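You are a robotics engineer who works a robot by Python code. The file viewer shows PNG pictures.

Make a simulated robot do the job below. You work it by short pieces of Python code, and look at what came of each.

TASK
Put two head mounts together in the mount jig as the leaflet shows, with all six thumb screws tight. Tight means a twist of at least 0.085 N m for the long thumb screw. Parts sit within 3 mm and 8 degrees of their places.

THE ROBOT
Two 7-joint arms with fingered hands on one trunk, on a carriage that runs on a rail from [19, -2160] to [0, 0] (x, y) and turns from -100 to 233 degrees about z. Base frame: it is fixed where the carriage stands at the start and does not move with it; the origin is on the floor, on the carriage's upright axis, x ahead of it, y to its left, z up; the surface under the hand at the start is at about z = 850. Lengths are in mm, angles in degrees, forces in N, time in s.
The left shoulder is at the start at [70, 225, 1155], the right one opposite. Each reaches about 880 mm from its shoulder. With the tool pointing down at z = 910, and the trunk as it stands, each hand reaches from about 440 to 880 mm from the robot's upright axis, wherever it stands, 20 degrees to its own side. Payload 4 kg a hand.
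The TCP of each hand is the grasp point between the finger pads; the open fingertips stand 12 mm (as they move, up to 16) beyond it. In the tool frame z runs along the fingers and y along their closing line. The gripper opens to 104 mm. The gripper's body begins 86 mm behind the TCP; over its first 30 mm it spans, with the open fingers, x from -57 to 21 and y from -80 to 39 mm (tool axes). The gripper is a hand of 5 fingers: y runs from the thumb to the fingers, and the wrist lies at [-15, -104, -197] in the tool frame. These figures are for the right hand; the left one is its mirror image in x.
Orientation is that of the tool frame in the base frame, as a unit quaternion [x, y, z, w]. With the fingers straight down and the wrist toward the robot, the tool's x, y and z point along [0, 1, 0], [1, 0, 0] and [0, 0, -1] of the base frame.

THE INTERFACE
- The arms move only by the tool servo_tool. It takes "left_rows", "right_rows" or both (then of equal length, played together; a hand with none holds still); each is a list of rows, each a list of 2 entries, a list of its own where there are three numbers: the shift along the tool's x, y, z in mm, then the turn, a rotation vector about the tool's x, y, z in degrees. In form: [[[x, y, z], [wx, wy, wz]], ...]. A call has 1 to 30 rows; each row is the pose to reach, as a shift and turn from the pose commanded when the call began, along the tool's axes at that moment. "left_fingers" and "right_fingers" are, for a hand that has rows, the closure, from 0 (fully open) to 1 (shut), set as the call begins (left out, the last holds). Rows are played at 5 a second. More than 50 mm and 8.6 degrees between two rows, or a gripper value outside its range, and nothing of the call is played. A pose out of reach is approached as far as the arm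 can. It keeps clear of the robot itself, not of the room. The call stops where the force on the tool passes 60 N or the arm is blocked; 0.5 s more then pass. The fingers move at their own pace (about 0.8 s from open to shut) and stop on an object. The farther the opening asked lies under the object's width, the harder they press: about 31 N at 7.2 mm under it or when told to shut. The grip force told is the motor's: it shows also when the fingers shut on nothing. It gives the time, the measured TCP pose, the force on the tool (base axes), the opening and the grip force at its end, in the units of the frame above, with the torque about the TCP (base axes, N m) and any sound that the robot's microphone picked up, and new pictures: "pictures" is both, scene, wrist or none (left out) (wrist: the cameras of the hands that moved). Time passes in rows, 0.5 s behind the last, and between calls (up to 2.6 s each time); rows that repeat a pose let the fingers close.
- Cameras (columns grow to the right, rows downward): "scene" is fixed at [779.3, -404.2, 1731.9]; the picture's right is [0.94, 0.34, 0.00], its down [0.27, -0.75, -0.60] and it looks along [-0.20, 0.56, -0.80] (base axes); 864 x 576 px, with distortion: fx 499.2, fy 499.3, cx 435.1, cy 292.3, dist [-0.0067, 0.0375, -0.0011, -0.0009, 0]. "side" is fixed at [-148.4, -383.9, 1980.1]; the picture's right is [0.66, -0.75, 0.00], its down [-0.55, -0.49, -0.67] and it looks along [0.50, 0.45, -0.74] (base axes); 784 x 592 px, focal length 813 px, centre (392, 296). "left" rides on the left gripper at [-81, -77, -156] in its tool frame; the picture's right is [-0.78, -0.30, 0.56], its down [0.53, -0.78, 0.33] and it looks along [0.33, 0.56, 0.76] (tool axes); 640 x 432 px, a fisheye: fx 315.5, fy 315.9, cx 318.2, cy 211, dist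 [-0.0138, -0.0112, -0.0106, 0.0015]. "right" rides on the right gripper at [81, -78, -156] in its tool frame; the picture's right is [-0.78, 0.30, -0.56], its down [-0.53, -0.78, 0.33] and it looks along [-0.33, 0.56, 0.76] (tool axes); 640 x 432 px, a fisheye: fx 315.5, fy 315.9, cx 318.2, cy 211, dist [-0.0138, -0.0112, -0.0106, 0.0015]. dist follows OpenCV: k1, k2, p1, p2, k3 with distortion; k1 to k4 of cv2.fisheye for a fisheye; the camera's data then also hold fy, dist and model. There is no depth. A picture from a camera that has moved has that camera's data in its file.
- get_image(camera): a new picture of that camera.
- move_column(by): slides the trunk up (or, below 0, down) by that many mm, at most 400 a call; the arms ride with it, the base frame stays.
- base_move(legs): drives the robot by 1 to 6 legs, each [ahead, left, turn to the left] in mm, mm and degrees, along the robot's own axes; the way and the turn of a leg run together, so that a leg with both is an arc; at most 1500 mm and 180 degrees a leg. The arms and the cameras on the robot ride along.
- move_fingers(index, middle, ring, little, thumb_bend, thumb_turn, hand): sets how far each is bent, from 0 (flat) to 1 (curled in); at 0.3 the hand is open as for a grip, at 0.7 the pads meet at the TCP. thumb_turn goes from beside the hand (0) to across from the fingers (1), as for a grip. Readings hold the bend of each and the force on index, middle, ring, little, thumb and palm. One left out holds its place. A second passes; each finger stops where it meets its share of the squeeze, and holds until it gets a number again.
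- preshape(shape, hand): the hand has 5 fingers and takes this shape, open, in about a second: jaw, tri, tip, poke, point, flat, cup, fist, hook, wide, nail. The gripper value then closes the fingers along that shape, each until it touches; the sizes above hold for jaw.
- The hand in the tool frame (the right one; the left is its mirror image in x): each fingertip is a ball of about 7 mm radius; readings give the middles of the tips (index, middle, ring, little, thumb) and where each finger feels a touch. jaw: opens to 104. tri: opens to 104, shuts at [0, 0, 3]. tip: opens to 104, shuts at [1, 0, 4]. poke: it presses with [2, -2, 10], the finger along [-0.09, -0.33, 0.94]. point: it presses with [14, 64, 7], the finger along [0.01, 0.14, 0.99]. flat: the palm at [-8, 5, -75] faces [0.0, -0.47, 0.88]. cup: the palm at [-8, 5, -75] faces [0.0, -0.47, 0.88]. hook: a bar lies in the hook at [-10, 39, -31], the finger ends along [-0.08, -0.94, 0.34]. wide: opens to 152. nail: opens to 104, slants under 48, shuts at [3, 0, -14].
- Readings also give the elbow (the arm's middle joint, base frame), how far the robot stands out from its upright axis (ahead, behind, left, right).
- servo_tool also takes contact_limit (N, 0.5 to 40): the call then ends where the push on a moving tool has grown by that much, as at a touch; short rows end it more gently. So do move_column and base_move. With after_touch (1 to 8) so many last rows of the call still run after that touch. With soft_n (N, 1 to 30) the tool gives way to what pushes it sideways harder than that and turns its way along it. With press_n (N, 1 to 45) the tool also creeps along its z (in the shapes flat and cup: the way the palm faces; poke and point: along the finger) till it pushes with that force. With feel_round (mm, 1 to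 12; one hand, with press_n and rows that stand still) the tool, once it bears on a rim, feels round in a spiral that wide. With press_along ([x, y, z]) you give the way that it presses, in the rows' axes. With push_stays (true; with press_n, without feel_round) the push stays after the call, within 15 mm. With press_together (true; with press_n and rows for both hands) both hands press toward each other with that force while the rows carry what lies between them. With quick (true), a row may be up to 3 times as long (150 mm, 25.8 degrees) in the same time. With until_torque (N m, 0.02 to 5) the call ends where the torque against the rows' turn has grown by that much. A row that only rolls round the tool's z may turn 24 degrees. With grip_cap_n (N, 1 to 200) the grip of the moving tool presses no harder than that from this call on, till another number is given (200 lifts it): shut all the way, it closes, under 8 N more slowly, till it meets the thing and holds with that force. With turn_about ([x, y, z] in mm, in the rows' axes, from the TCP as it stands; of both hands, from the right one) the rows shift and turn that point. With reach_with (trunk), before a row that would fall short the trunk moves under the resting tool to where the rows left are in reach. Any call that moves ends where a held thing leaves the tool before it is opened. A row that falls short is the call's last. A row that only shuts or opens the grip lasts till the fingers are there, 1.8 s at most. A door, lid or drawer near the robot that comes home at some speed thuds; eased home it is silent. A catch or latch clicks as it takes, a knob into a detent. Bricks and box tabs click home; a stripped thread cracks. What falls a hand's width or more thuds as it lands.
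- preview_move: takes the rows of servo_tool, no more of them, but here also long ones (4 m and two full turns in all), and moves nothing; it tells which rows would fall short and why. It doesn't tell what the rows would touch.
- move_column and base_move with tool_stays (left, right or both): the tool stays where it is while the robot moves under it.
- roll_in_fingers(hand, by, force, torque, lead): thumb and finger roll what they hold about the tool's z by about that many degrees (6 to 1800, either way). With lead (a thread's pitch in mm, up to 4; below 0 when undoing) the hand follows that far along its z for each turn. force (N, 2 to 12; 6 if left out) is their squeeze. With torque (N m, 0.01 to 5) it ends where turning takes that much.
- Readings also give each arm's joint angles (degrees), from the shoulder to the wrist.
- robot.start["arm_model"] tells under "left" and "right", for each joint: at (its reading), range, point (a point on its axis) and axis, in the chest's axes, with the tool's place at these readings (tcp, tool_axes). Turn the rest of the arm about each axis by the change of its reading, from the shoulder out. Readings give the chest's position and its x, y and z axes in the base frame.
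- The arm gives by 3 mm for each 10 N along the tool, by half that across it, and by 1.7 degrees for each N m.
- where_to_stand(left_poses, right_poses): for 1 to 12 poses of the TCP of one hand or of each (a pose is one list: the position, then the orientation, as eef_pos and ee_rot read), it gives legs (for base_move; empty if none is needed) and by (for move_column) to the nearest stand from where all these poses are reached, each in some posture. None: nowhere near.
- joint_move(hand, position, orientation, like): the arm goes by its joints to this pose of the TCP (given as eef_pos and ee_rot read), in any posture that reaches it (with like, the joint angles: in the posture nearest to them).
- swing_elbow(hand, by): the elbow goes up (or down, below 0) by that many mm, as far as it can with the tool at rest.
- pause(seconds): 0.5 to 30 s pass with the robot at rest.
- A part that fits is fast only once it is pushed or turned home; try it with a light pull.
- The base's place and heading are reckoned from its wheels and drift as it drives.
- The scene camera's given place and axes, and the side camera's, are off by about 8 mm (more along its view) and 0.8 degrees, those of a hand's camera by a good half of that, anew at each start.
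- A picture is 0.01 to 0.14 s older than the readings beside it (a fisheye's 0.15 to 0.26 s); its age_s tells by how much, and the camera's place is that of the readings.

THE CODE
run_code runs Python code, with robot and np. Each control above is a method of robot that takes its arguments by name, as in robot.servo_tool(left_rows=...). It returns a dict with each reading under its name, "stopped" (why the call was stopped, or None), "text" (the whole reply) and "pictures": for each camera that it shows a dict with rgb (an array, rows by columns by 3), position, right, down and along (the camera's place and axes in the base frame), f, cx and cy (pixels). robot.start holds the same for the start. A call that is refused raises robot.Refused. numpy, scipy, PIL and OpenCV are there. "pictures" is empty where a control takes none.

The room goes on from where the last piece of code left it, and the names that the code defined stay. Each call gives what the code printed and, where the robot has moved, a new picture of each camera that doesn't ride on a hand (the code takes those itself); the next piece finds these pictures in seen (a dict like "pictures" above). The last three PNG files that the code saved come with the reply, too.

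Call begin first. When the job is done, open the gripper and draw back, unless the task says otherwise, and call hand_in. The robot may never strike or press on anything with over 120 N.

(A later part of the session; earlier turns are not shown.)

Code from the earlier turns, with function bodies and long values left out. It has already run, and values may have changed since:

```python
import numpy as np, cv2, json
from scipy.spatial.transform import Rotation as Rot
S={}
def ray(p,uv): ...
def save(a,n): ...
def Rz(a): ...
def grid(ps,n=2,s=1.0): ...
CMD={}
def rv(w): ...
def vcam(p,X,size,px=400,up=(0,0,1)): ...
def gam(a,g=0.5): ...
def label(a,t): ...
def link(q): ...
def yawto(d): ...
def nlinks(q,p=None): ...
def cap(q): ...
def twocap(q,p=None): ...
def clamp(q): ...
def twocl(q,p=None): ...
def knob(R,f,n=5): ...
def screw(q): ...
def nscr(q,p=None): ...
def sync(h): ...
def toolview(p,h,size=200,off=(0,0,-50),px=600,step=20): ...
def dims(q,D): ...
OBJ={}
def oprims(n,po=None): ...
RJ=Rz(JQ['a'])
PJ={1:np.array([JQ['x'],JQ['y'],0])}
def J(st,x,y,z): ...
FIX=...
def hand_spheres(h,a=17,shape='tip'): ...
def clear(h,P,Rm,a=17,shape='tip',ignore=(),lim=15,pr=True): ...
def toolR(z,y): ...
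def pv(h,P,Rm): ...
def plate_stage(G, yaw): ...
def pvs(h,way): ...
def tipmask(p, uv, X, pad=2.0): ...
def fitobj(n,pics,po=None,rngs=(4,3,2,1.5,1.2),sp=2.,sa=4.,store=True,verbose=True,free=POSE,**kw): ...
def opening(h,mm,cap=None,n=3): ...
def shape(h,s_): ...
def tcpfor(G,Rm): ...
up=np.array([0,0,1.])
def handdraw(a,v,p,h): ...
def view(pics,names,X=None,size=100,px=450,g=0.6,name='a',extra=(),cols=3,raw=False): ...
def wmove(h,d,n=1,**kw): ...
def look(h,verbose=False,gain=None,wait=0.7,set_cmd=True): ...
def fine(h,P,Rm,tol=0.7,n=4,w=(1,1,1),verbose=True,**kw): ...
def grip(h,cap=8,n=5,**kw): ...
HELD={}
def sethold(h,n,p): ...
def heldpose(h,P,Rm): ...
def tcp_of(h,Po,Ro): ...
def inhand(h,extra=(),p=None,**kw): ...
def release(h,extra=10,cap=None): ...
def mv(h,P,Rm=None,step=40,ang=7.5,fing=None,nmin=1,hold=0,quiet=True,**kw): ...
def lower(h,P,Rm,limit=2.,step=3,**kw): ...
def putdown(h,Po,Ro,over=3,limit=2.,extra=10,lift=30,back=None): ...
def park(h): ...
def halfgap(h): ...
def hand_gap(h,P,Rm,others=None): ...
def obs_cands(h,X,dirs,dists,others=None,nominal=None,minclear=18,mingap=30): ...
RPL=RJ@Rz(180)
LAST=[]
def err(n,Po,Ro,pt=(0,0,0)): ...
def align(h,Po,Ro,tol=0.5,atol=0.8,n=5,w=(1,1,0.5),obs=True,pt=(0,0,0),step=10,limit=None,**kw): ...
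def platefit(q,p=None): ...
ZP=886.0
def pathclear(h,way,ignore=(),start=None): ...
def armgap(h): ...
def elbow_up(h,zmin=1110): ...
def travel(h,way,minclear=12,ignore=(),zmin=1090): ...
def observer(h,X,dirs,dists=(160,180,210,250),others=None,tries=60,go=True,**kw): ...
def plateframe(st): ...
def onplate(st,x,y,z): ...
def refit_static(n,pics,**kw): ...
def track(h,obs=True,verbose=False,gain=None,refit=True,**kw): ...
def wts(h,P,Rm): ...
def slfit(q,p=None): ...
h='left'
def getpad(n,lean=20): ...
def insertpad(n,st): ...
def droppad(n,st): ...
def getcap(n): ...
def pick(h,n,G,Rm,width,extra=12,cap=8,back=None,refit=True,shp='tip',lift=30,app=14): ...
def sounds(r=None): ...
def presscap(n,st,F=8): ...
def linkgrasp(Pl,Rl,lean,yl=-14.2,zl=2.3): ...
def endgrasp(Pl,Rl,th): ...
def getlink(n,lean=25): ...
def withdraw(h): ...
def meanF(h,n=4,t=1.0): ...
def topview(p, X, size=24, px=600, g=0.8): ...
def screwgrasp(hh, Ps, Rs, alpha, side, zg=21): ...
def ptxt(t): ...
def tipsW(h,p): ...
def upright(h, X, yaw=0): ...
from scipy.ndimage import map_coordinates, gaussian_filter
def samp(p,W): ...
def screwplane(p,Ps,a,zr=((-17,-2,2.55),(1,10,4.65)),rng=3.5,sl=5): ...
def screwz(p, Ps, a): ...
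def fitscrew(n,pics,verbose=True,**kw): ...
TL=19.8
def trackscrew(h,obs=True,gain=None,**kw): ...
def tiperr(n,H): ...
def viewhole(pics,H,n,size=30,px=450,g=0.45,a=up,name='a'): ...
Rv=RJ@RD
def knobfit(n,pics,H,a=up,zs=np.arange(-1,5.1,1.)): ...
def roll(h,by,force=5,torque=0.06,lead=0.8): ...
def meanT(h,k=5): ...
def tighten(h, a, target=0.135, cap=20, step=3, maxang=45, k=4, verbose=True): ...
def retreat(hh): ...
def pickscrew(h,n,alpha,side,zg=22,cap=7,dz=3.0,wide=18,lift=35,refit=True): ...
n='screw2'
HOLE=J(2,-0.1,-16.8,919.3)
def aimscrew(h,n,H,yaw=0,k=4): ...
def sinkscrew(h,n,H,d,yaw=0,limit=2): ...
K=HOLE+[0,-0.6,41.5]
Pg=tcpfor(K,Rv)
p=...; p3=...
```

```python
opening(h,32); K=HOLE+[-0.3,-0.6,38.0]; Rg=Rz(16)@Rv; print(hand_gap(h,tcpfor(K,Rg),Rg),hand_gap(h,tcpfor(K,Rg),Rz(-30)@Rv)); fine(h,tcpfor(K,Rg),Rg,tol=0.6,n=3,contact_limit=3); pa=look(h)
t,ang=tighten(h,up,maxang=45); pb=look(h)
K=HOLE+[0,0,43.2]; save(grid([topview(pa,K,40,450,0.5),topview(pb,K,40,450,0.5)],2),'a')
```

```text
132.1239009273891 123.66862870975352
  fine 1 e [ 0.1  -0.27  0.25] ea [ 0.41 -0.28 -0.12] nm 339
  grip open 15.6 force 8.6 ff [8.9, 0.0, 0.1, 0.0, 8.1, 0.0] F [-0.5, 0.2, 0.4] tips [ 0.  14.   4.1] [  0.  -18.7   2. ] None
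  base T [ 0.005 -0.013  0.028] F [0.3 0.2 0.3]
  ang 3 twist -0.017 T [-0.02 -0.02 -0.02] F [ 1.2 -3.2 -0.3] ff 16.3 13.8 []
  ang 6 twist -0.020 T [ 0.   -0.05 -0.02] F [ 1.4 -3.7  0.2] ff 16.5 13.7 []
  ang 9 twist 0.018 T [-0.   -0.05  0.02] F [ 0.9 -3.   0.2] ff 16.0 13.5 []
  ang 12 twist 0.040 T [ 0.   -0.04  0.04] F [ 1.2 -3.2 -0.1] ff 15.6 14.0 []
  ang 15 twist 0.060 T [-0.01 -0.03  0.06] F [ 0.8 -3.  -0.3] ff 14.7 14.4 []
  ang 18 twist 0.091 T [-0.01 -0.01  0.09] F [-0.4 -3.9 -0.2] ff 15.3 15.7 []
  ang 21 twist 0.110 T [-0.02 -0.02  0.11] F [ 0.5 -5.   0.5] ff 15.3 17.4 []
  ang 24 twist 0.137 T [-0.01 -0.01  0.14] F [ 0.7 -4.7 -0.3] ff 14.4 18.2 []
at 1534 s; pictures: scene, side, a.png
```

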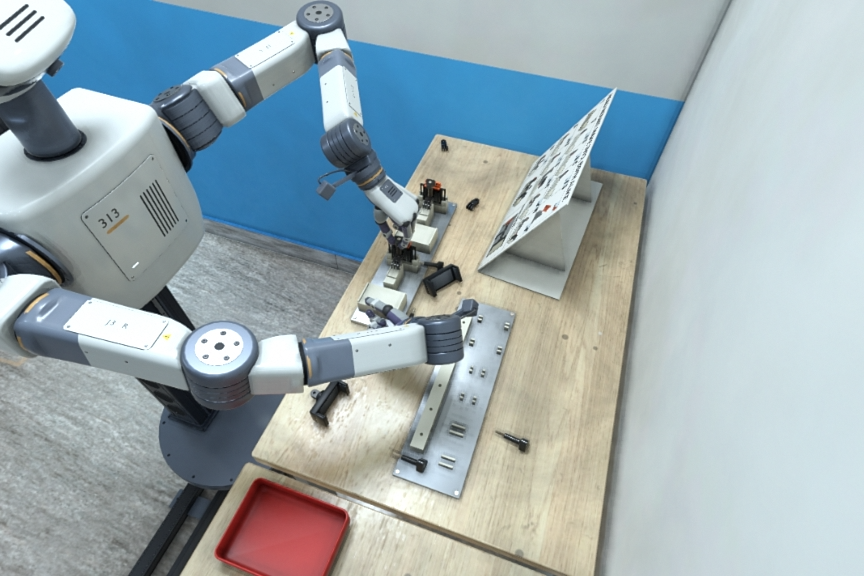

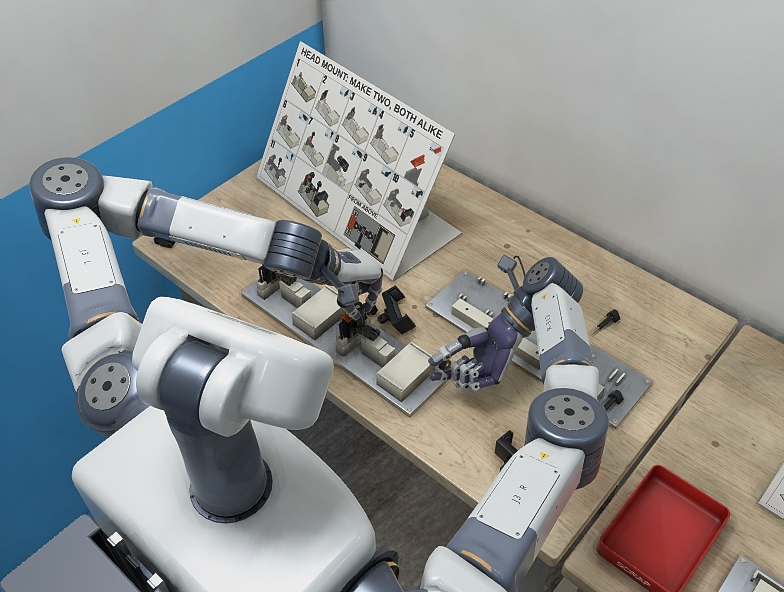

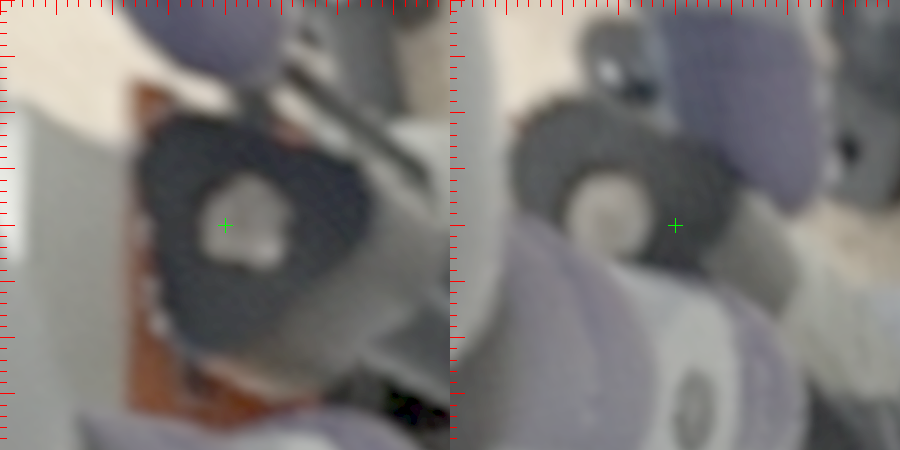

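```python
p3a=look('right')
grip(h,8,n=4); grip(h,3,n=4); print(S[h+'_wrist_force']); opening(h,26,n=4); opening(h,38,n=3); print(sounds()); p=look(h,gain=1); p3=look('right')
knobfit(n,[p,p3],HOLE); refit_static('plateA',[p,p3]); print(err('plateA',J(2,0,0,ZP),RPL))
K=HOLE+[0,0,43.2]; save(grid([gam(vcam(p3a,HOLE+[0,0,12],90,500)['rgb'],0.5),gam(vcam(p3,HOLE+[0,0,12],90,500)['rgb'],0.5),topview(p,K,40,500,0.5),gam(vcam(p,HOLE+[0,-5,0],80,500)['rgb'],0.5)],2),'a')
```

```text
grip open 7.5 force 8.5 ff [16.2, 0.1, 0.0, 0.1, 0.0, 0.1] F [-3.6, -10.3, -0.4] tips [-4.2 -0.8 -0.7] [ 3.  -9.7  1.1] None
  grip open 4.7 force 3.7 ff [8.7, 0.1, 0.0, 0.1, 0.0, 0.0] F [-1.1, -6.0, -0.5] tips [-3.2 -0.1  0.8] [  2.3 -10.1   2.9] stopped in row 4 (left hand): the held thing left the tool; the commanded pose is now the measured one
[-1.1, -6.0, -0.5]
[]
  knob: gap 1.03 angle 27 off [ 0.2 -1.2 38.5] n 157 med 0.21
  fit plateA n 261 med 0.25 d [-0.25 -0.36  0.75] da [-0.9 -0.5 -0.4] sd [0.13 0.12 0.16 0.3  0.38 0.24]
(array([ 0.499, -0.698,  0.992]), array([-0.71 , -0.757, -0.508]))
at 1542 s; pictures: scene, side, a.png
```

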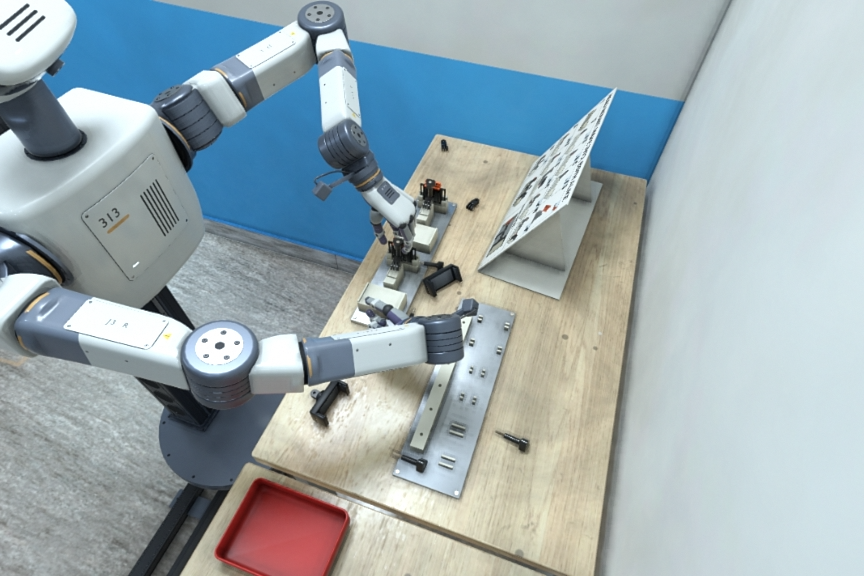

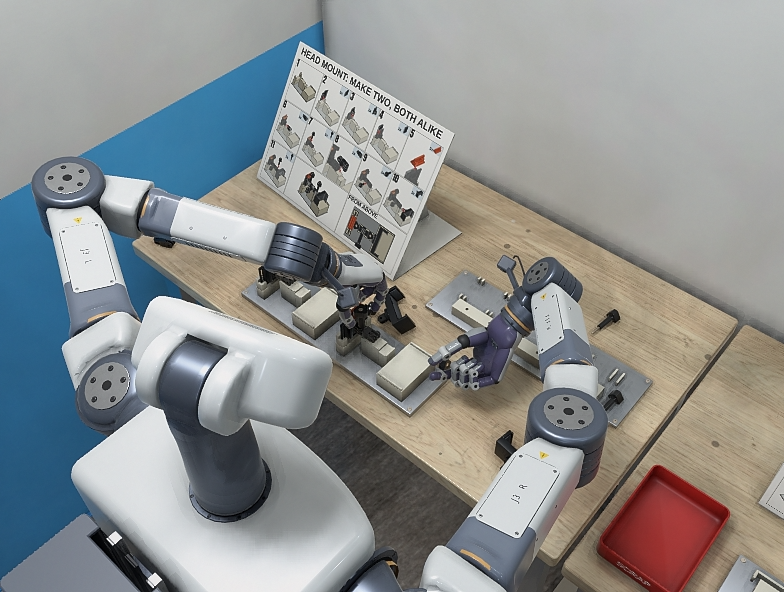

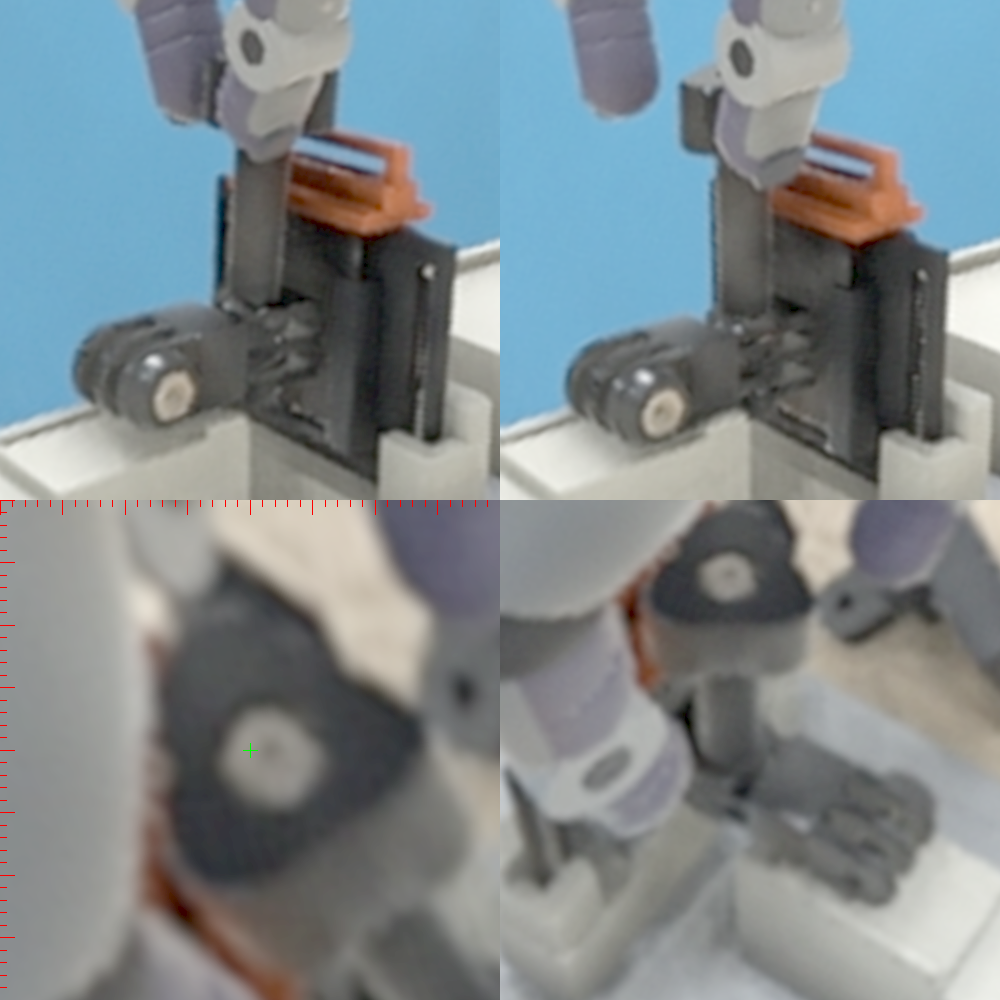

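```python
wmove(h,[0,0,30],3); p1=look(h,gain=1); p3=look('right'); mv(h,HOLE+[10,10,90],Rv); p2=look(h,gain=1)
pics=[p1,p2,p3]
refit_static('plateA',pics); refit_static('plateA',pics); print('plate',err('plateA',J(2,0,0,ZP),RPL))
fitobj('capA',pics,sp=1,sa=2); print('cap',err('capA',*onplate(2,0,0,49.5)))
fitobj('link2',pics,sp=1,sa=1.5,occ=FIX['jig']+oprims('sliderA')+oprims(n)); print('link',err('link2',J(2,0,0,0),RJ))
knobfit(n,pics,HOLE)
view([p2,p3],['plateA','capA','link2',n],size=100,px=550,cols=2,g=0.5,raw=True,X=HOLE+[0,0,5])
```

```text
fit plateA n 645 med 0.25 d [ 0.32 -0.35 -0.28] da [ 1.3  0.1 -0. ] sd [0.07 0.08 0.14 0.21 0.25 0.17]
  fit plateA n 638 med 0.23 d [ 0.03  0.03 -0.15] da [ 0.2  0.  -0. ] sd [0.07 0.08 0.14 0.21 0.25 0.17]
plate (array([ 0.78 , -0.282,  0.589]), array([ 0.792, -0.607, -0.565]))
  fit capA n 300 med 0.23 d [-0.36 -0.68 -0.09] da [1.2 0.3 0.1] sd [0.12 0.12 0.12 0.69 0.53 0.43]
cap (array([-0.35 ,  0.027,  0.477]), array([-0.555,  1.226,  0.812]))
  fit link2 n 355 med 0.17 d [ 0.32 -0.84  0.01] da [0.3 0.3 2.4] sd [0.08 0.1  0.12 0.64 0.77 0.37]
link (array([ -0.533, -17.466, 911.648]), array([-0.317,  0.282,  2.058]))
  knob: gap 0.39 angle 35 off [-0.4 -1.6 37.9] n 293 med 0.36
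at 1546 s; pictures: scene, side, a.png
```

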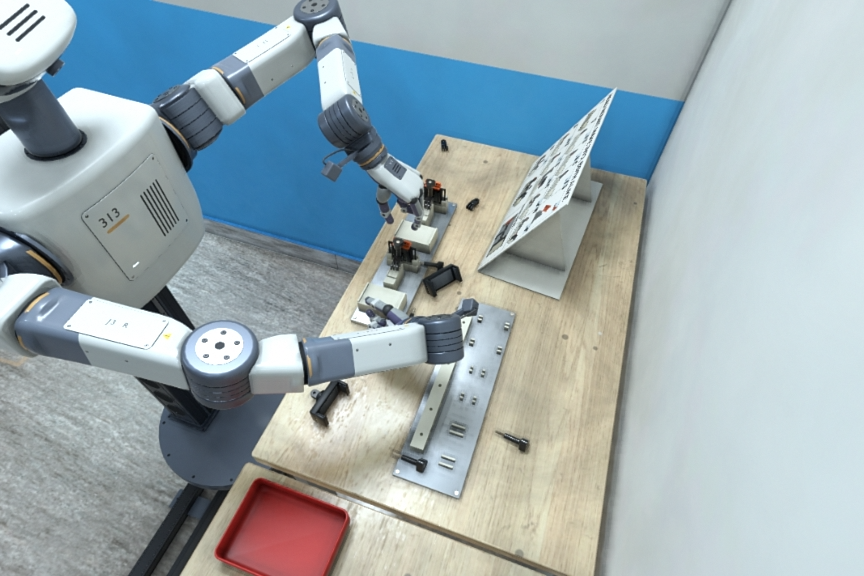

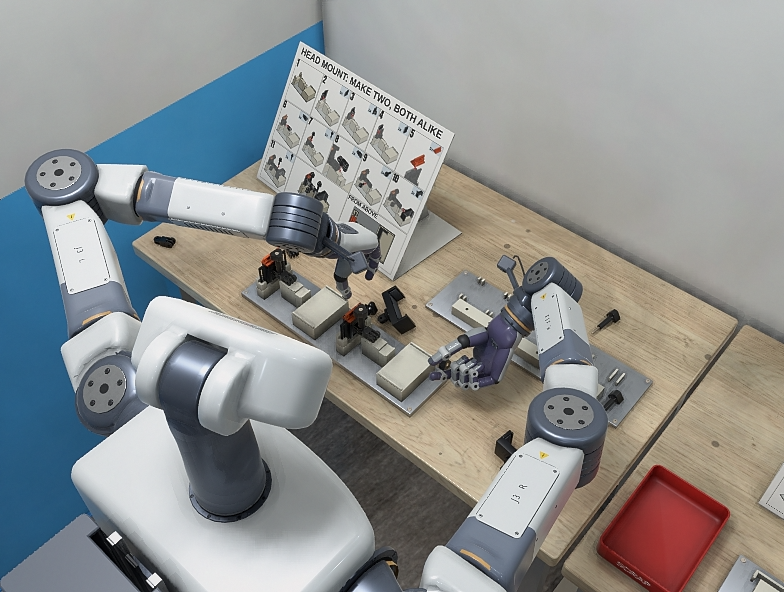

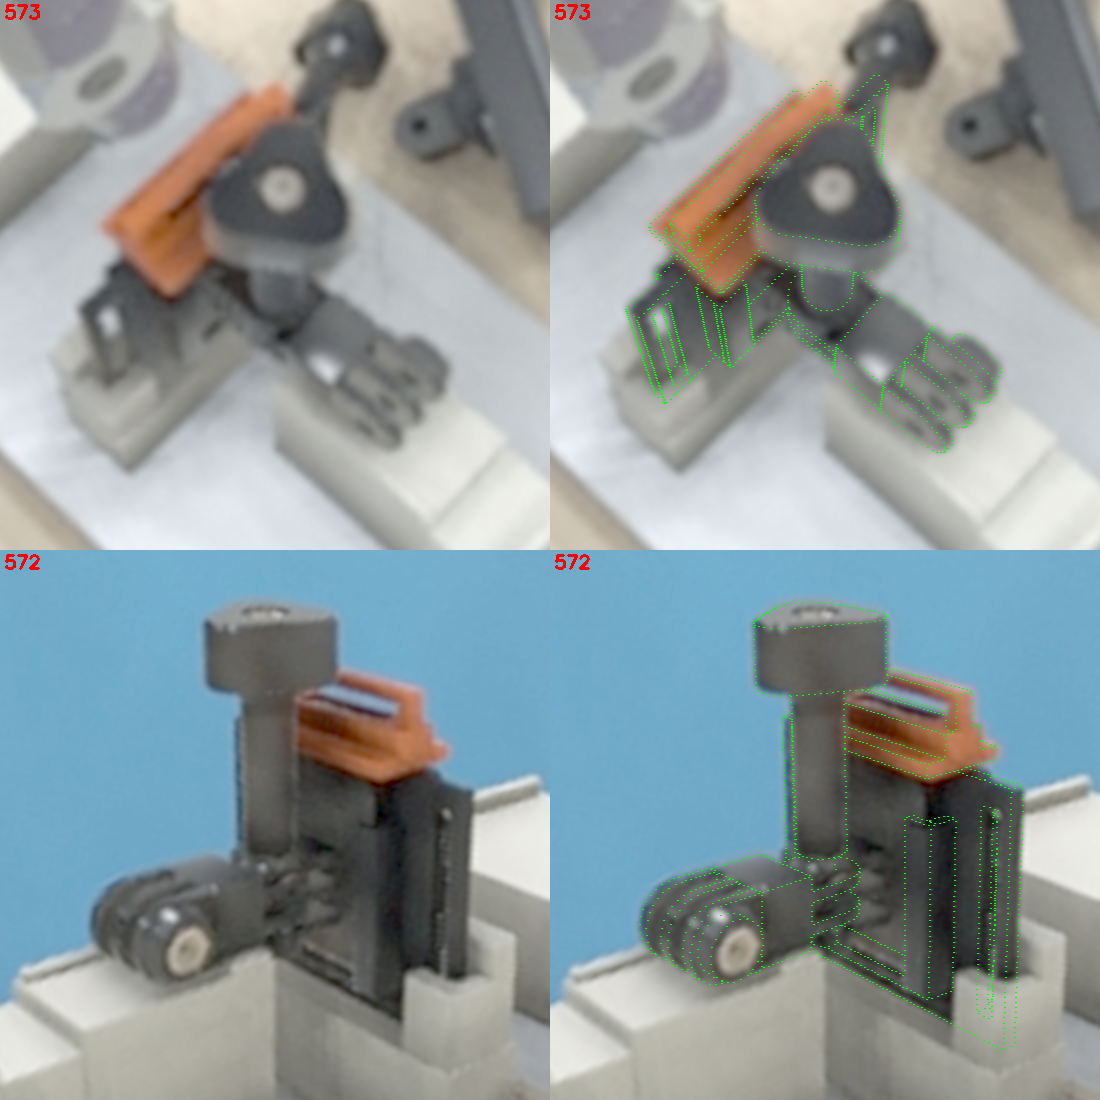

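```python
def knobtop(p,H,a=up,gap=0.,e1=None,show=False):
    a=np.array(a,float); e1=np.cross(RJ[:,1],a) if e1 is None else e1; e1=e1/np.linalg.norm(e1); e2=np.cross(a,e1); K=H+a*(43.2+gap)
    u=np.arange(-20,20.01,0.2); uu,vv=np.meshgrid(u,u,indexing='ij'); I=samp(p,K+uu[...,None]*e1+vv[...,None]*e2).mean(-1)
    rr=np.hypot(uu,vv); best=None
    k1=(rr<3.0)/(rr<3.0).sum()-((rr>4.5)&(rr<7))/((rr>4.5)&(rr<7)).sum(); c=cv2.filter2D(I,-1,k1[60:141,60:141].astype(np.float32)); c[rr>6]=-9; i,j=np.unravel_index(np.argmax(c),c.shape); c0=np.array([u[i],u[j]])
    th=np.radians(np.arange(0,360,4)); rs=np.arange(5.5,15,0.2); Pm=map_coordinates(I,[(c0[0]+rs[None]*np.cos(th)[:,None]+20)/0.2,(c0[1]+rs[None]*np.sin(th)[:,None]+20)/0.2],order=1,mode='nearest')
    g=np.sqrt(np.abs(np.gradient(Pm,axis=1)))
    for ang in np.arange(0,120,1.):
        for r0 in (9.4,9.8,10.2):
            r=r0+2.1*np.cos(3*(th-np.radians(ang))); sc=np.mean([np.interp(r[k],rs,g[k]) for k in range(len(th))])
            if best is None or sc>best[0]: best=(sc,ang,r0)
    print('  knobtop centre',np.round(c0,1),'lobe',best[1],'r0',best[2],'sc %.3f'%best[0]); return K+c0[0]*e1+c0[1]*e2,best[1]
def tighten(h,a,target=0.13,cap=20,step=3,maxang=45,k=4,fmax=2.5,verbose=True):
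    grip(h,cap,n=9); look(h,gain=1); T0,F0=meanT(h,4); P0,R0_=CMD[h]; print('  base T',np.round(T0,3),'F',np.round(F0,1),S[h+'_finger forces'],S[h+'_touch']); ang=0; t=T0@a
    if np.linalg.norm(F0)>fmax: return t,-1
    while ang<maxang:
        ang+=step; r=mv(h,P0,rv(-np.array(a)*ang)@R0_,nmin=2); T,F=meanT(h,k); t=T@a
        if t>target-0.02: T2,F2=meanT(h,6); T=(T*k+T2*6)/(k+6); t=T@a
        if verbose: print('  ang',ang,'twist %.3f'%t,'T',np.round(T,2),'F',np.round(F,1),'ff',S[h+'_finger forces'][0],S[h+'_finger forces'][4],sounds(r))
        if t>=target or r['stopped'] or np.linalg.norm(F)>fmax+1: break
    return t,ang
for q in (p1,p2): Kc,lobe=knobtop(q,HOLE,gap=0.3)
Ks=OBJ[n][0]+37.8*OBJ[n][1][:,2]; print(RJ.T@(Ks-HOLE))
Rg=Rz(lobe-60+5)@Rv; opening(h,34); fine(h,tcpfor(Ks,Rg)+15*up,Rg,tol=1,n=2); fine(h,tcpfor(Ks,Rg),Rg,tol=0.6,n=3,step=4,contact_limit=3); pa=look(h)
t,ang=tighten(h,up,maxang=24); pb=look(h)
K=HOLE+[0,0,43.2]; save(grid([topview(pa,K,40,450,0.5),topview(pb,K,40,450,0.5)],2),'a')
```

```text
knobtop centre [-0.4 -1.8] lobe 31.0 r0 10.2 sc 0.106
  knobtop centre [-0.6 -1.8] lobe 36.0 r0 10.2 sc 0.130
[-0.444 -1.602 38.175]
  fine 2 e [ 0.6  -0.08 -0.29] ea [0.11 0.01 0.04] nm 456
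  fine 2 e [-0.37 -0.22  0.06] ea [0.11 0.01 0.03] nm 451
  grip open 7.8 force 0.1 ff [8.1, 0.0, 0.1, 0.0, 0.0, 0.0] F [-4.4, -7.0, 0.9] tips [-2.2  5.1  1.8] [ -0.1 -11.7   3.5] None
  base T [-0.04   0.028 -0.025] F [-2.2 -6.3  0.1] [0.0, 0.0, 0.1, 0.0, 0.1, 0.0] [[0.8, 2.8, 4.4], None, None, None, None]
at 1560 s; pictures: scene, side, a.png
```

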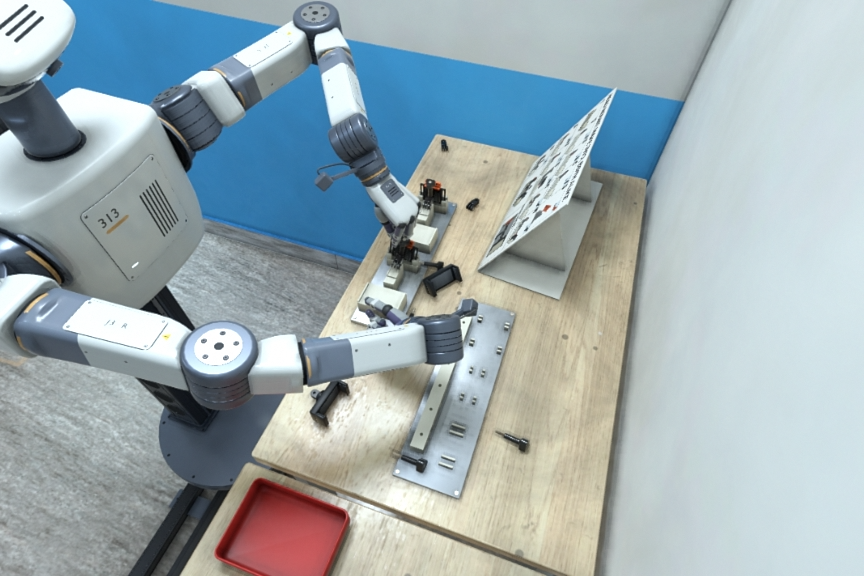

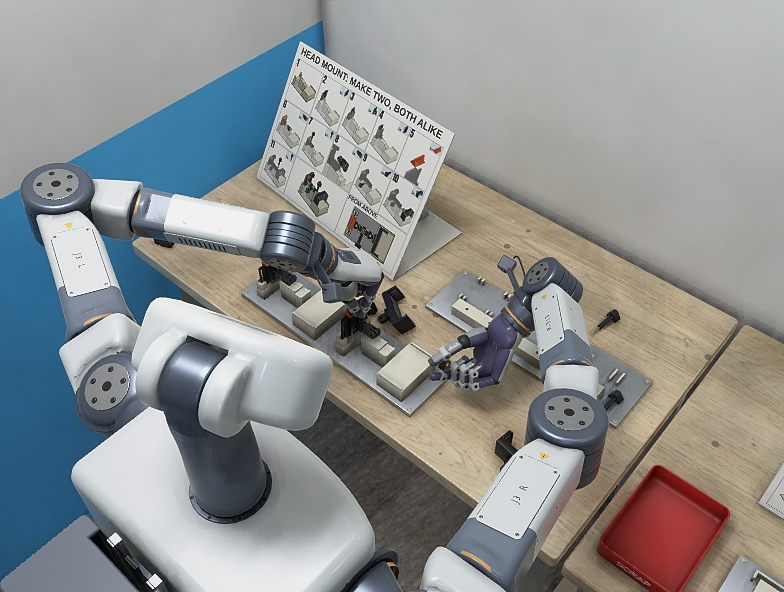

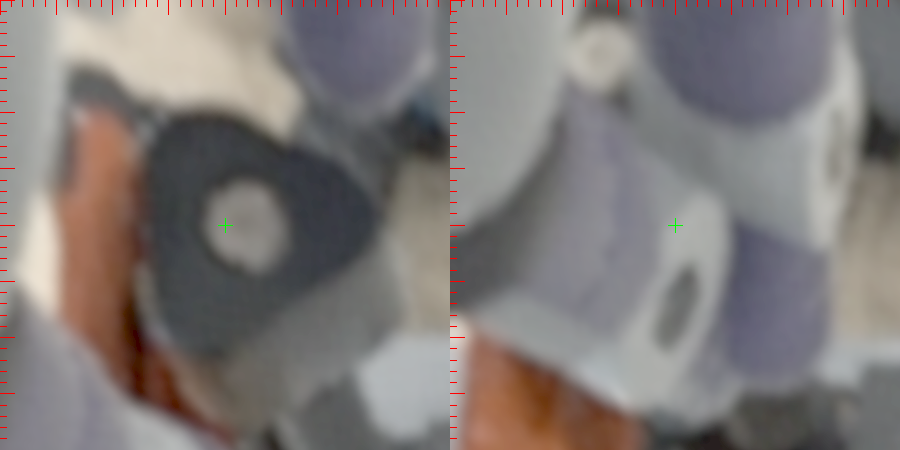

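```python
p3a=look('right'); opening(h,36,cap=8,n=5); print(sounds(),S[h+'_wrist_force']); wmove(h,[0,0,25],3); p=look(h,gain=1); p3=look('right')
pics=[p,p3]; refit_static('plateA',pics); print('plate',err('plateA',J(2,0,0,ZP),RPL)); knobfit(n,pics,HOLE); knobtop(p,HOLE,gap=0.3)
fitobj('link2',pics,sp=1,sa=1.5,occ=FIX['jig']+oprims('sliderA')+oprims(n)); print('link',err('link2',J(2,0,0,0),RJ))
K=HOLE+[0,0,43.2]; save(grid([gam(vcam(p3a,HOLE+[0,0,12],90,500)['rgb'],0.5),gam(vcam(p3,HOLE+[0,0,12],90,500)['rgb'],0.5),topview(p,K,40,500,0.5),gam(vcam(p,HOLE+[0,-5,0],80,500)['rgb'],0.5)],2),'a')
```

```text
['heard: pop'] [0.1, -0.2, -0.9]
  fit plateA n 137 med 0.42 d [ 0.27 -0.07  1.05] da [ 2.1  1.  -0.5] sd [0.23 0.17 0.18 0.45 0.5  0.38]
plate (array([0.553, 0.707, 1.698]), array([ 2.932,  0.43 , -1.076]))
  knob: gap -1.22 angle 37 off [-0.  -0.9 36.3] n 64 med 0.42
  knobtop centre [-0.  6.] lobe 28.0 r0 9.4 sc 0.095
  fit link2 n 46 med 0.34 d [-1.4   0.57 -0.7 ] da [-0.4 -0.2  0.8] sd [0.39 0.45 0.27 1.1  1.37 1.34]
link (array([ -2.107, -16.919, 910.841]), array([-0.728,  0.071,  2.81 ]))
at 1569 s; pictures: scene, side, a.png
```

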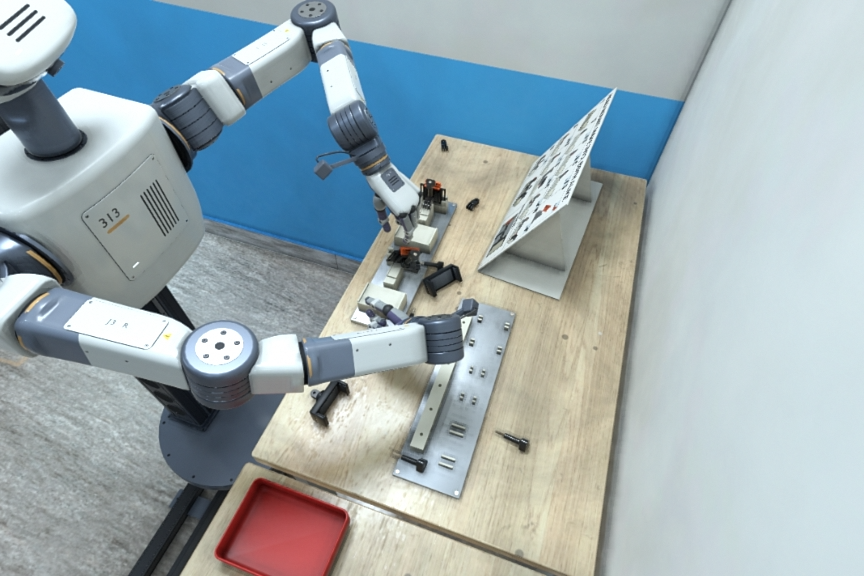

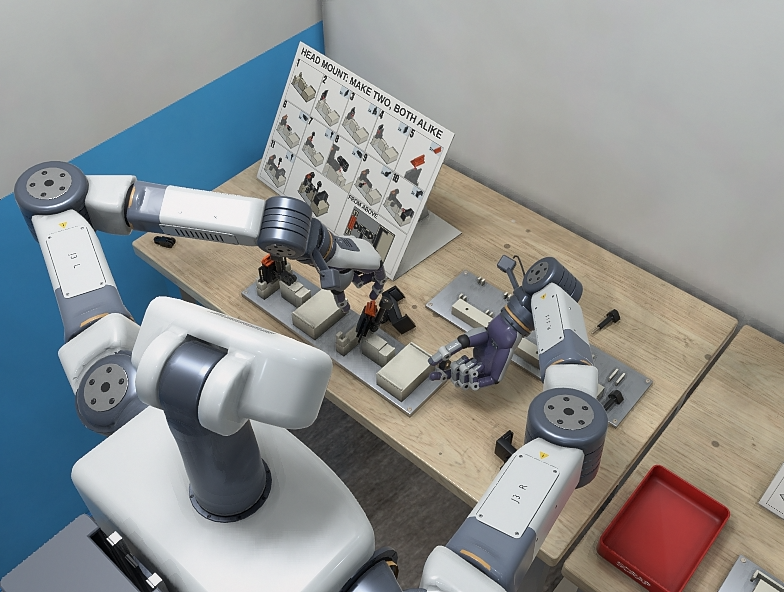

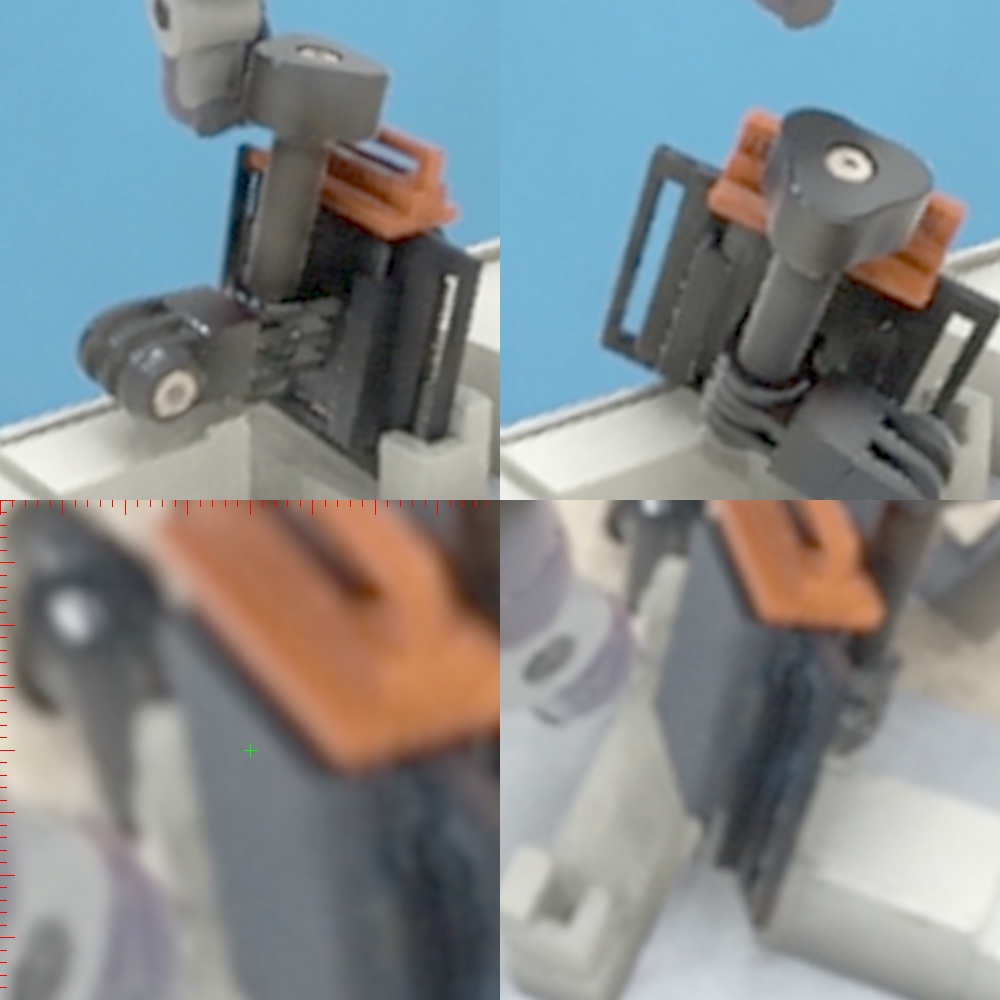

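```python
wmove(h,[0,0,30],3); pA=look(h,gain=1); pB=look('right')
X=J(2,12,-10,915)
mv(h,J(2,40,50,1030),Rv); pC=look(h,gain=1)
mv(h,J(2,20,-20,1030),Rz(-50)@Rv); pD=look(h,gain=1)
pics=[pA,pB,pC,pD]
save(grid([label(gam(vcam(q,X,140,560)['rgb'],0.5),q['id']) for q in pics],2),'a')
```

```text
at 1576 s; pictures: scene, side, a.png
```

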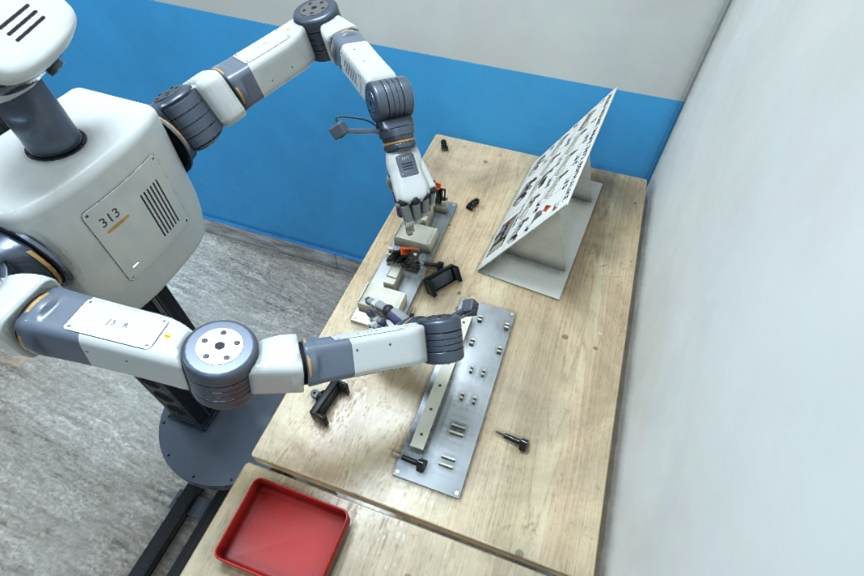

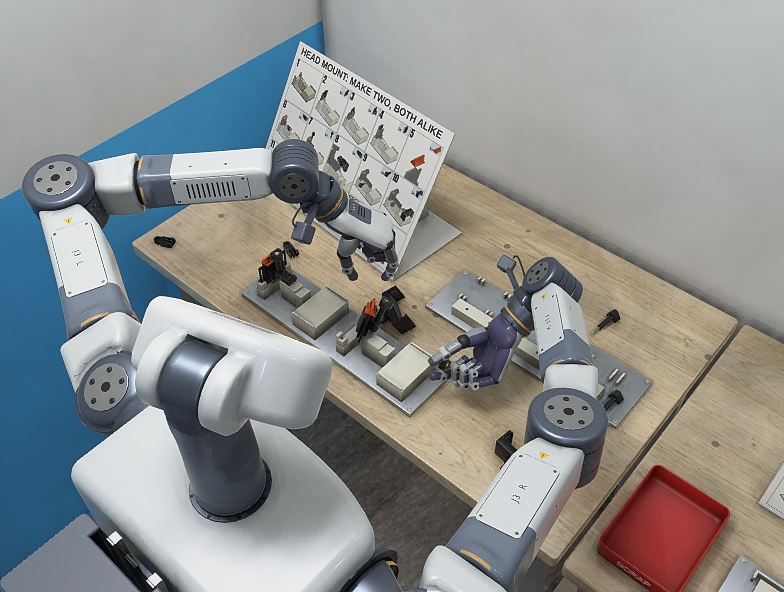

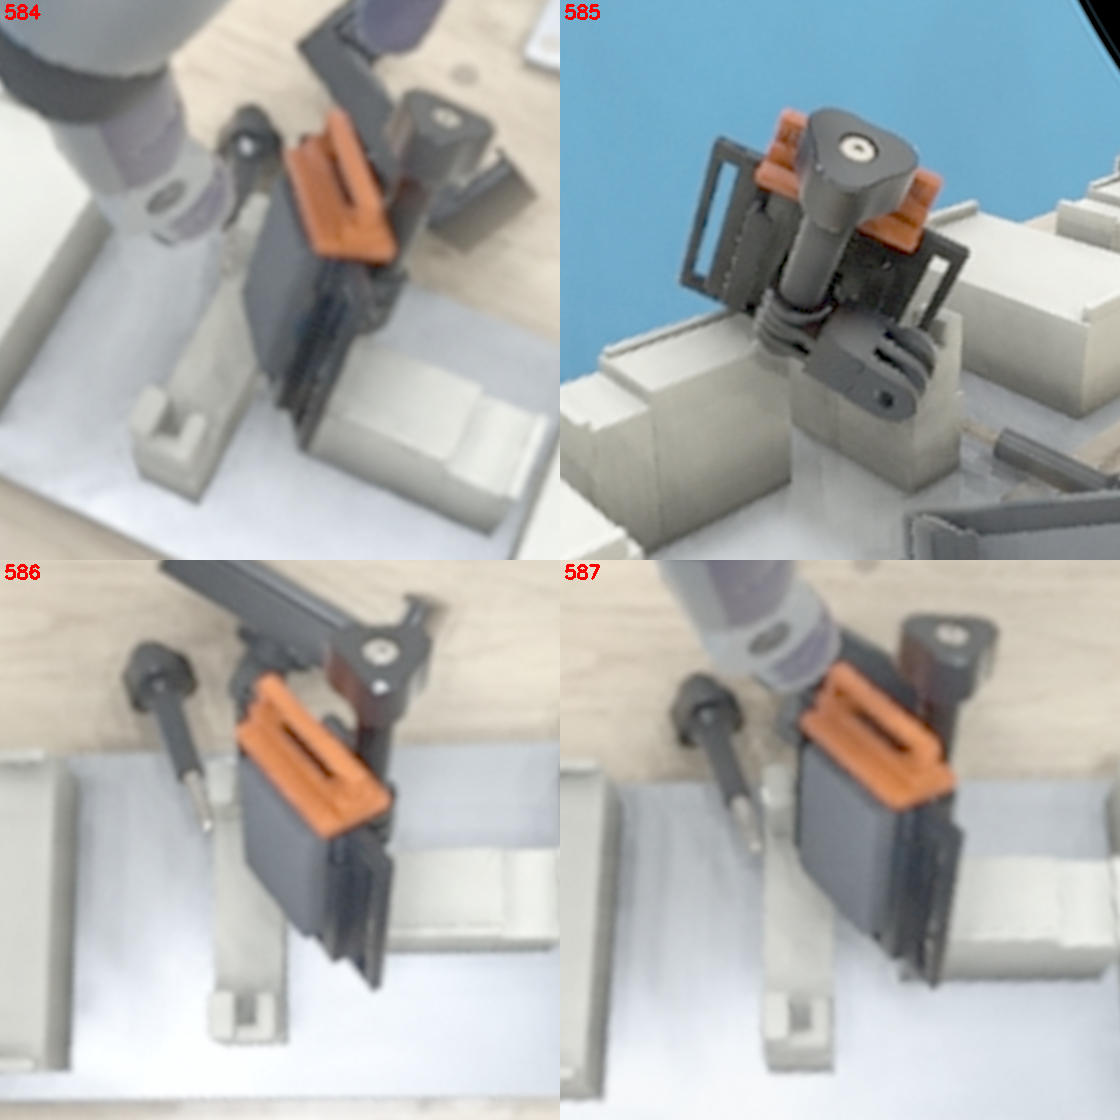

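```python
V=[vcam(q,X,140,560) for q in pics]
def triv(obs):
    A=np.zeros((3,3)); b=np.zeros(3)
    for v,uv in obs:
        d=ray(v,[uv])[0]; d=d/np.linalg.norm(d); M=np.eye(3)-np.outer(d,d); A+=M; b+=M@v['position']
    return np.linalg.solve(A,b)
c1=triv([(V[1],(162,137)),(V[2],(386,290)),(V[3],(398,265))]); c2=triv([(V[1],(123,285)),(V[2],(375,428)),(V[3],(377,428))])
kt=triv([(V[0],(447,117)),(V[1],(296,147)),(V[2],(380,91)),(V[3],(391,75))])
print([np.round(RJ.T@(c-PJ[2]),1) for c in (c1,c2,kt)],np.linalg.norm(c1-c2))
d=ray(V[1],[(408,250)])[0]; d/=np.linalg.norm(d); ts=np.arange(150,300,0.1); C=V[1]['position']+ts[:,None]*d; e=np.abs(np.linalg.norm(C-c1,axis=1)-63.5)+np.abs((C-c1)@(c1-c2))/49.5; c3=C[np.argmin(e)]; print(RJ.T@(c3-PJ[2]),e.min())
ez=(c1-c2)/np.linalg.norm(c1-c2); ex=c3-c1; ex-=ez*(ex@ez); ex/=np.linalg.norm(ex); Rp=np.stack([ex,np.cross(ez,ex),ez],1); Pp=c2+31.8*ex
OBJ['plateA']=(Pp,Rp@Rz(180)); fitobj('plateA',pics,sp=2,sa=3,occ=FIX['jig']); fitobj('plateA',pics,sp=1,sa=2,rngs=(2,1.5,1.2),occ=FIX['jig']); print(err('plateA',J(2,0,0,ZP),RPL))
OBJ['sliderA']=onplate(2,0,-1.8,9.4); OBJ['padB']=onplate(2,0,1.7,5.4); OBJ['capA']=onplate(2,0,0,50)
fitobj('capA',pics,sp=1,sa=2); Pf,Rf=plateframe(2); print('cap',Rf.T@(OBJ['capA'][0]-Pf),Rot.from_matrix(Rf.T@OBJ['capA'][1]).as_rotvec(degrees=True)); print('knobtop in plate',Rf.T@(kt-Pf))
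OBJ[n]=onplate(2,0,-16.6,33.3); best=None
for a in range(0,100,15):
    P_,R_=onplate(2,0,-16.6,25.5); po=fitobj('link2',pics,po=(P_,R_@Rz(a)),store=False,sp=1,sa=5); print(a,np.round(Rf.T@(po[0]-Pf),1),np.round(Rot.from_matrix(Rf.T@po[1]).as_rotvec(degrees=True),1))
```

```text
[array([  0.7, -35.5, 953.7]), array([-24.5, -32.9, 909. ]), array([ 44. , -35.4, 959.6])] 51.32355223932384
[ 45.702  -1.829 930.178] 2.590492761557442
  fit plateA n 1093 med 0.34 d [-1.06 -0.24  1.53] da [ 0.5 -0.5  0.1] sd [0.07 0.05 0.09 0.14 0.18 0.12]
  fit plateA n 1101 med 0.34 d [ 0.01 -0.02  0.01] da [-0. -0. -0.] sd [0.07 0.05 0.09 0.14 0.18 0.12]
(array([ -1.797, -15.419,  12.158]), array([11.618, 27.05 , 32.314]))
  fit capA n 582 med 0.31 d [ 0.46 -0.6   0.15] da [ 0.8  0.4 -0.4] sd [0.07 0.06 0.11 0.49 0.47 0.28]
cap [-0.041 -0.551 50.38 ] [ 0.988 -0.143  0.04 ]
knobtop in plate [  0.01  -18.815  76.918]
  fit link2 n 97 med 0.61 d [ 1.13  0.57 -0.05] da [-4.5 -1.1  2.3] sd [0.3  0.26 0.45 1.9  2.5  1.18]
0 [  1.2 -16.7  24.9] [-4.8  2.  -0.1]
  fit link2 n 136 med 0.38 d [ 1.    0.09 -0.99] da [ -4.2 -11.3   3.4] sd [0.24 0.2  0.29 1.62 1.26 0.96]
15 [  1.  -17.7  22.1] [-11.5  -4.9  16.5]
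  fit link2 n 151 med 0.52 d [ 1.28 -0.3  -0.79] da [-8.4 -5.8  2.6] sd [0.25 0.17 0.28 1.99 1.21 1.08]
30 [  1.4 -17.7  23.4] [-10.2   2.7  28.5]
  fit link2 n 241 med 0.35 d [-0.1  -0.44 -2.26] da [ 0.5 -7.5 -1.3] sd [0.25 0.11 0.25 1.11 1.04 0.64]
45 [  0.7 -17.6  21.7] [-5.9 -5.1 44.4]
  fit link2 n 323 med 0.35 d [ 0.88 -1.31 -1.7 ] da [ 1.6 -6.6 -3. ] sd [0.18 0.08 0.19 0.89 0.96 0.47]
60 [  0.8 -18.3  22.8] [-5.  -5.7 58.5]
  fit link2 n 346 med 0.39 d [ 0.06  0.49 -0.22] da [5.1 6.6 7.8] sd [0.13 0.09 0.14 1.22 0.92 0.76]
75 [  0.3 -18.5  26.7] [ 7.6  1.7 83.8]
  fit link2 n 262 med 0.45 d [ 2.56 -1.05 -0.7 ] da [ 1.4 -2.7  1.5] sd [0.14 0.11 0.21 1.47 1.53 0.8 ]
90 [  1.6 -19.4  25.6] [-2.7 -1.1 92.1]
at 1576 s; pictures: none, as the robot has not moved
```

```python
P_,R_=onplate(2,0,-17.5,25.5); fitobj('link2',pics,po=(P_,R_@Rz(75)),sp=1,sa=5,occ=FIX['jig']+oprims('plateA')+oprims('sliderA')+oprims('capA')+oprims('padB'),sil=False); po=OBJ['link2']; print(np.round(Rf.T@(po[0]-Pf),1),np.round(Rot.from_matrix(Rf.T@po[1]).as_rotvec(degrees=True),1))
best=None
for a in range(0,120,20):
    P_,R_=onplate(2,0,-17.5,33.5); po=fitobj(n,pics,po=(P_,R_@Rz(a)),store=False,sp=1,sa=4,occ=oprims('plateA')+oprims('sliderA')+oprims('capA')+oprims('padB')+oprims('link2')); print(a,np.round(Rf.T@(po[0]-Pf),1),np.round(Rot.from_matrix(Rf.T@po[1]).as_rotvec(degrees=True),1))
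OBJ[n]=onplate(2,0,-17.5,33.5)
view(pics[1:],['plateA','sliderA','padB','capA','link2',n],X=X+[10,-5,8],size=100,px=500,cols=2,g=0.5,raw=True)
```

```text
fit link2 n 506 med 0.43 d [0.44 0.7  0.4 ] da [4.4 0.8 5. ] sd [0.12 0.09 0.11 0.66 0.65 0.48]
[  0.4 -18.6  26.1] [ 1.7 -1.1 81.5]
  fit screw2 n 452 med 0.29 d [ 0.95  0.24 -0.04] da [11.7 -2.9 19.3] sd [0.16 0.11 0.13 0.8  0.49 0.98]
0 [  1.4 -18.4  33.9] [-0.2 -1.9 22.7]
  fit screw2 n 454 med 0.28 d [ 1.18 -0.1  -0.17] da [ 4.3 -1.4  4.4] sd [0.16 0.11 0.13 0.68 0.53 0.86]
20 [  1.3 -18.2  33.9] [ 0.4 -1.9 26. ]
  fit screw2 n 448 med 0.28 d [ 1.54 -0.29 -0.38] da [ -3.8   0.3 -11.3] sd [0.17 0.11 0.13 0.65 0.56 0.87]
40 [  1.3 -18.   33.9] [ 0.9 -1.9 28.3]
  fit screw2 n 405 med 0.39 d [ 1.37 -0.13 -0.95] da [ 0.5  6.4 -9.1] sd [0.15 0.11 0.17 0.7  0.54 1.07]
60 [  0.7 -16.8  33.3] [ 7.8 -1.8 51.8]
  fit screw2 n 335 med 0.45 d [ 2.14 -0.29  0.38] da [-0.4  3.8 -6.9] sd [0.17 0.11 0.2  0.69 0.68 1.27]
80 [  0.9 -17.6  34.8] [ 4.5 -2.1 73.5]
  fit screw2 n 325 med 0.46 d [ 0.88 -0.23 -0.53] da [ 1.8 -5.1  9.4] sd [0.15 0.11 0.17 0.67 0.51 1.23]
100 [  1.6 -19.2  33.7] [ -5.7   2.9 109.3]
at 1576 s; pictures: a.png
```

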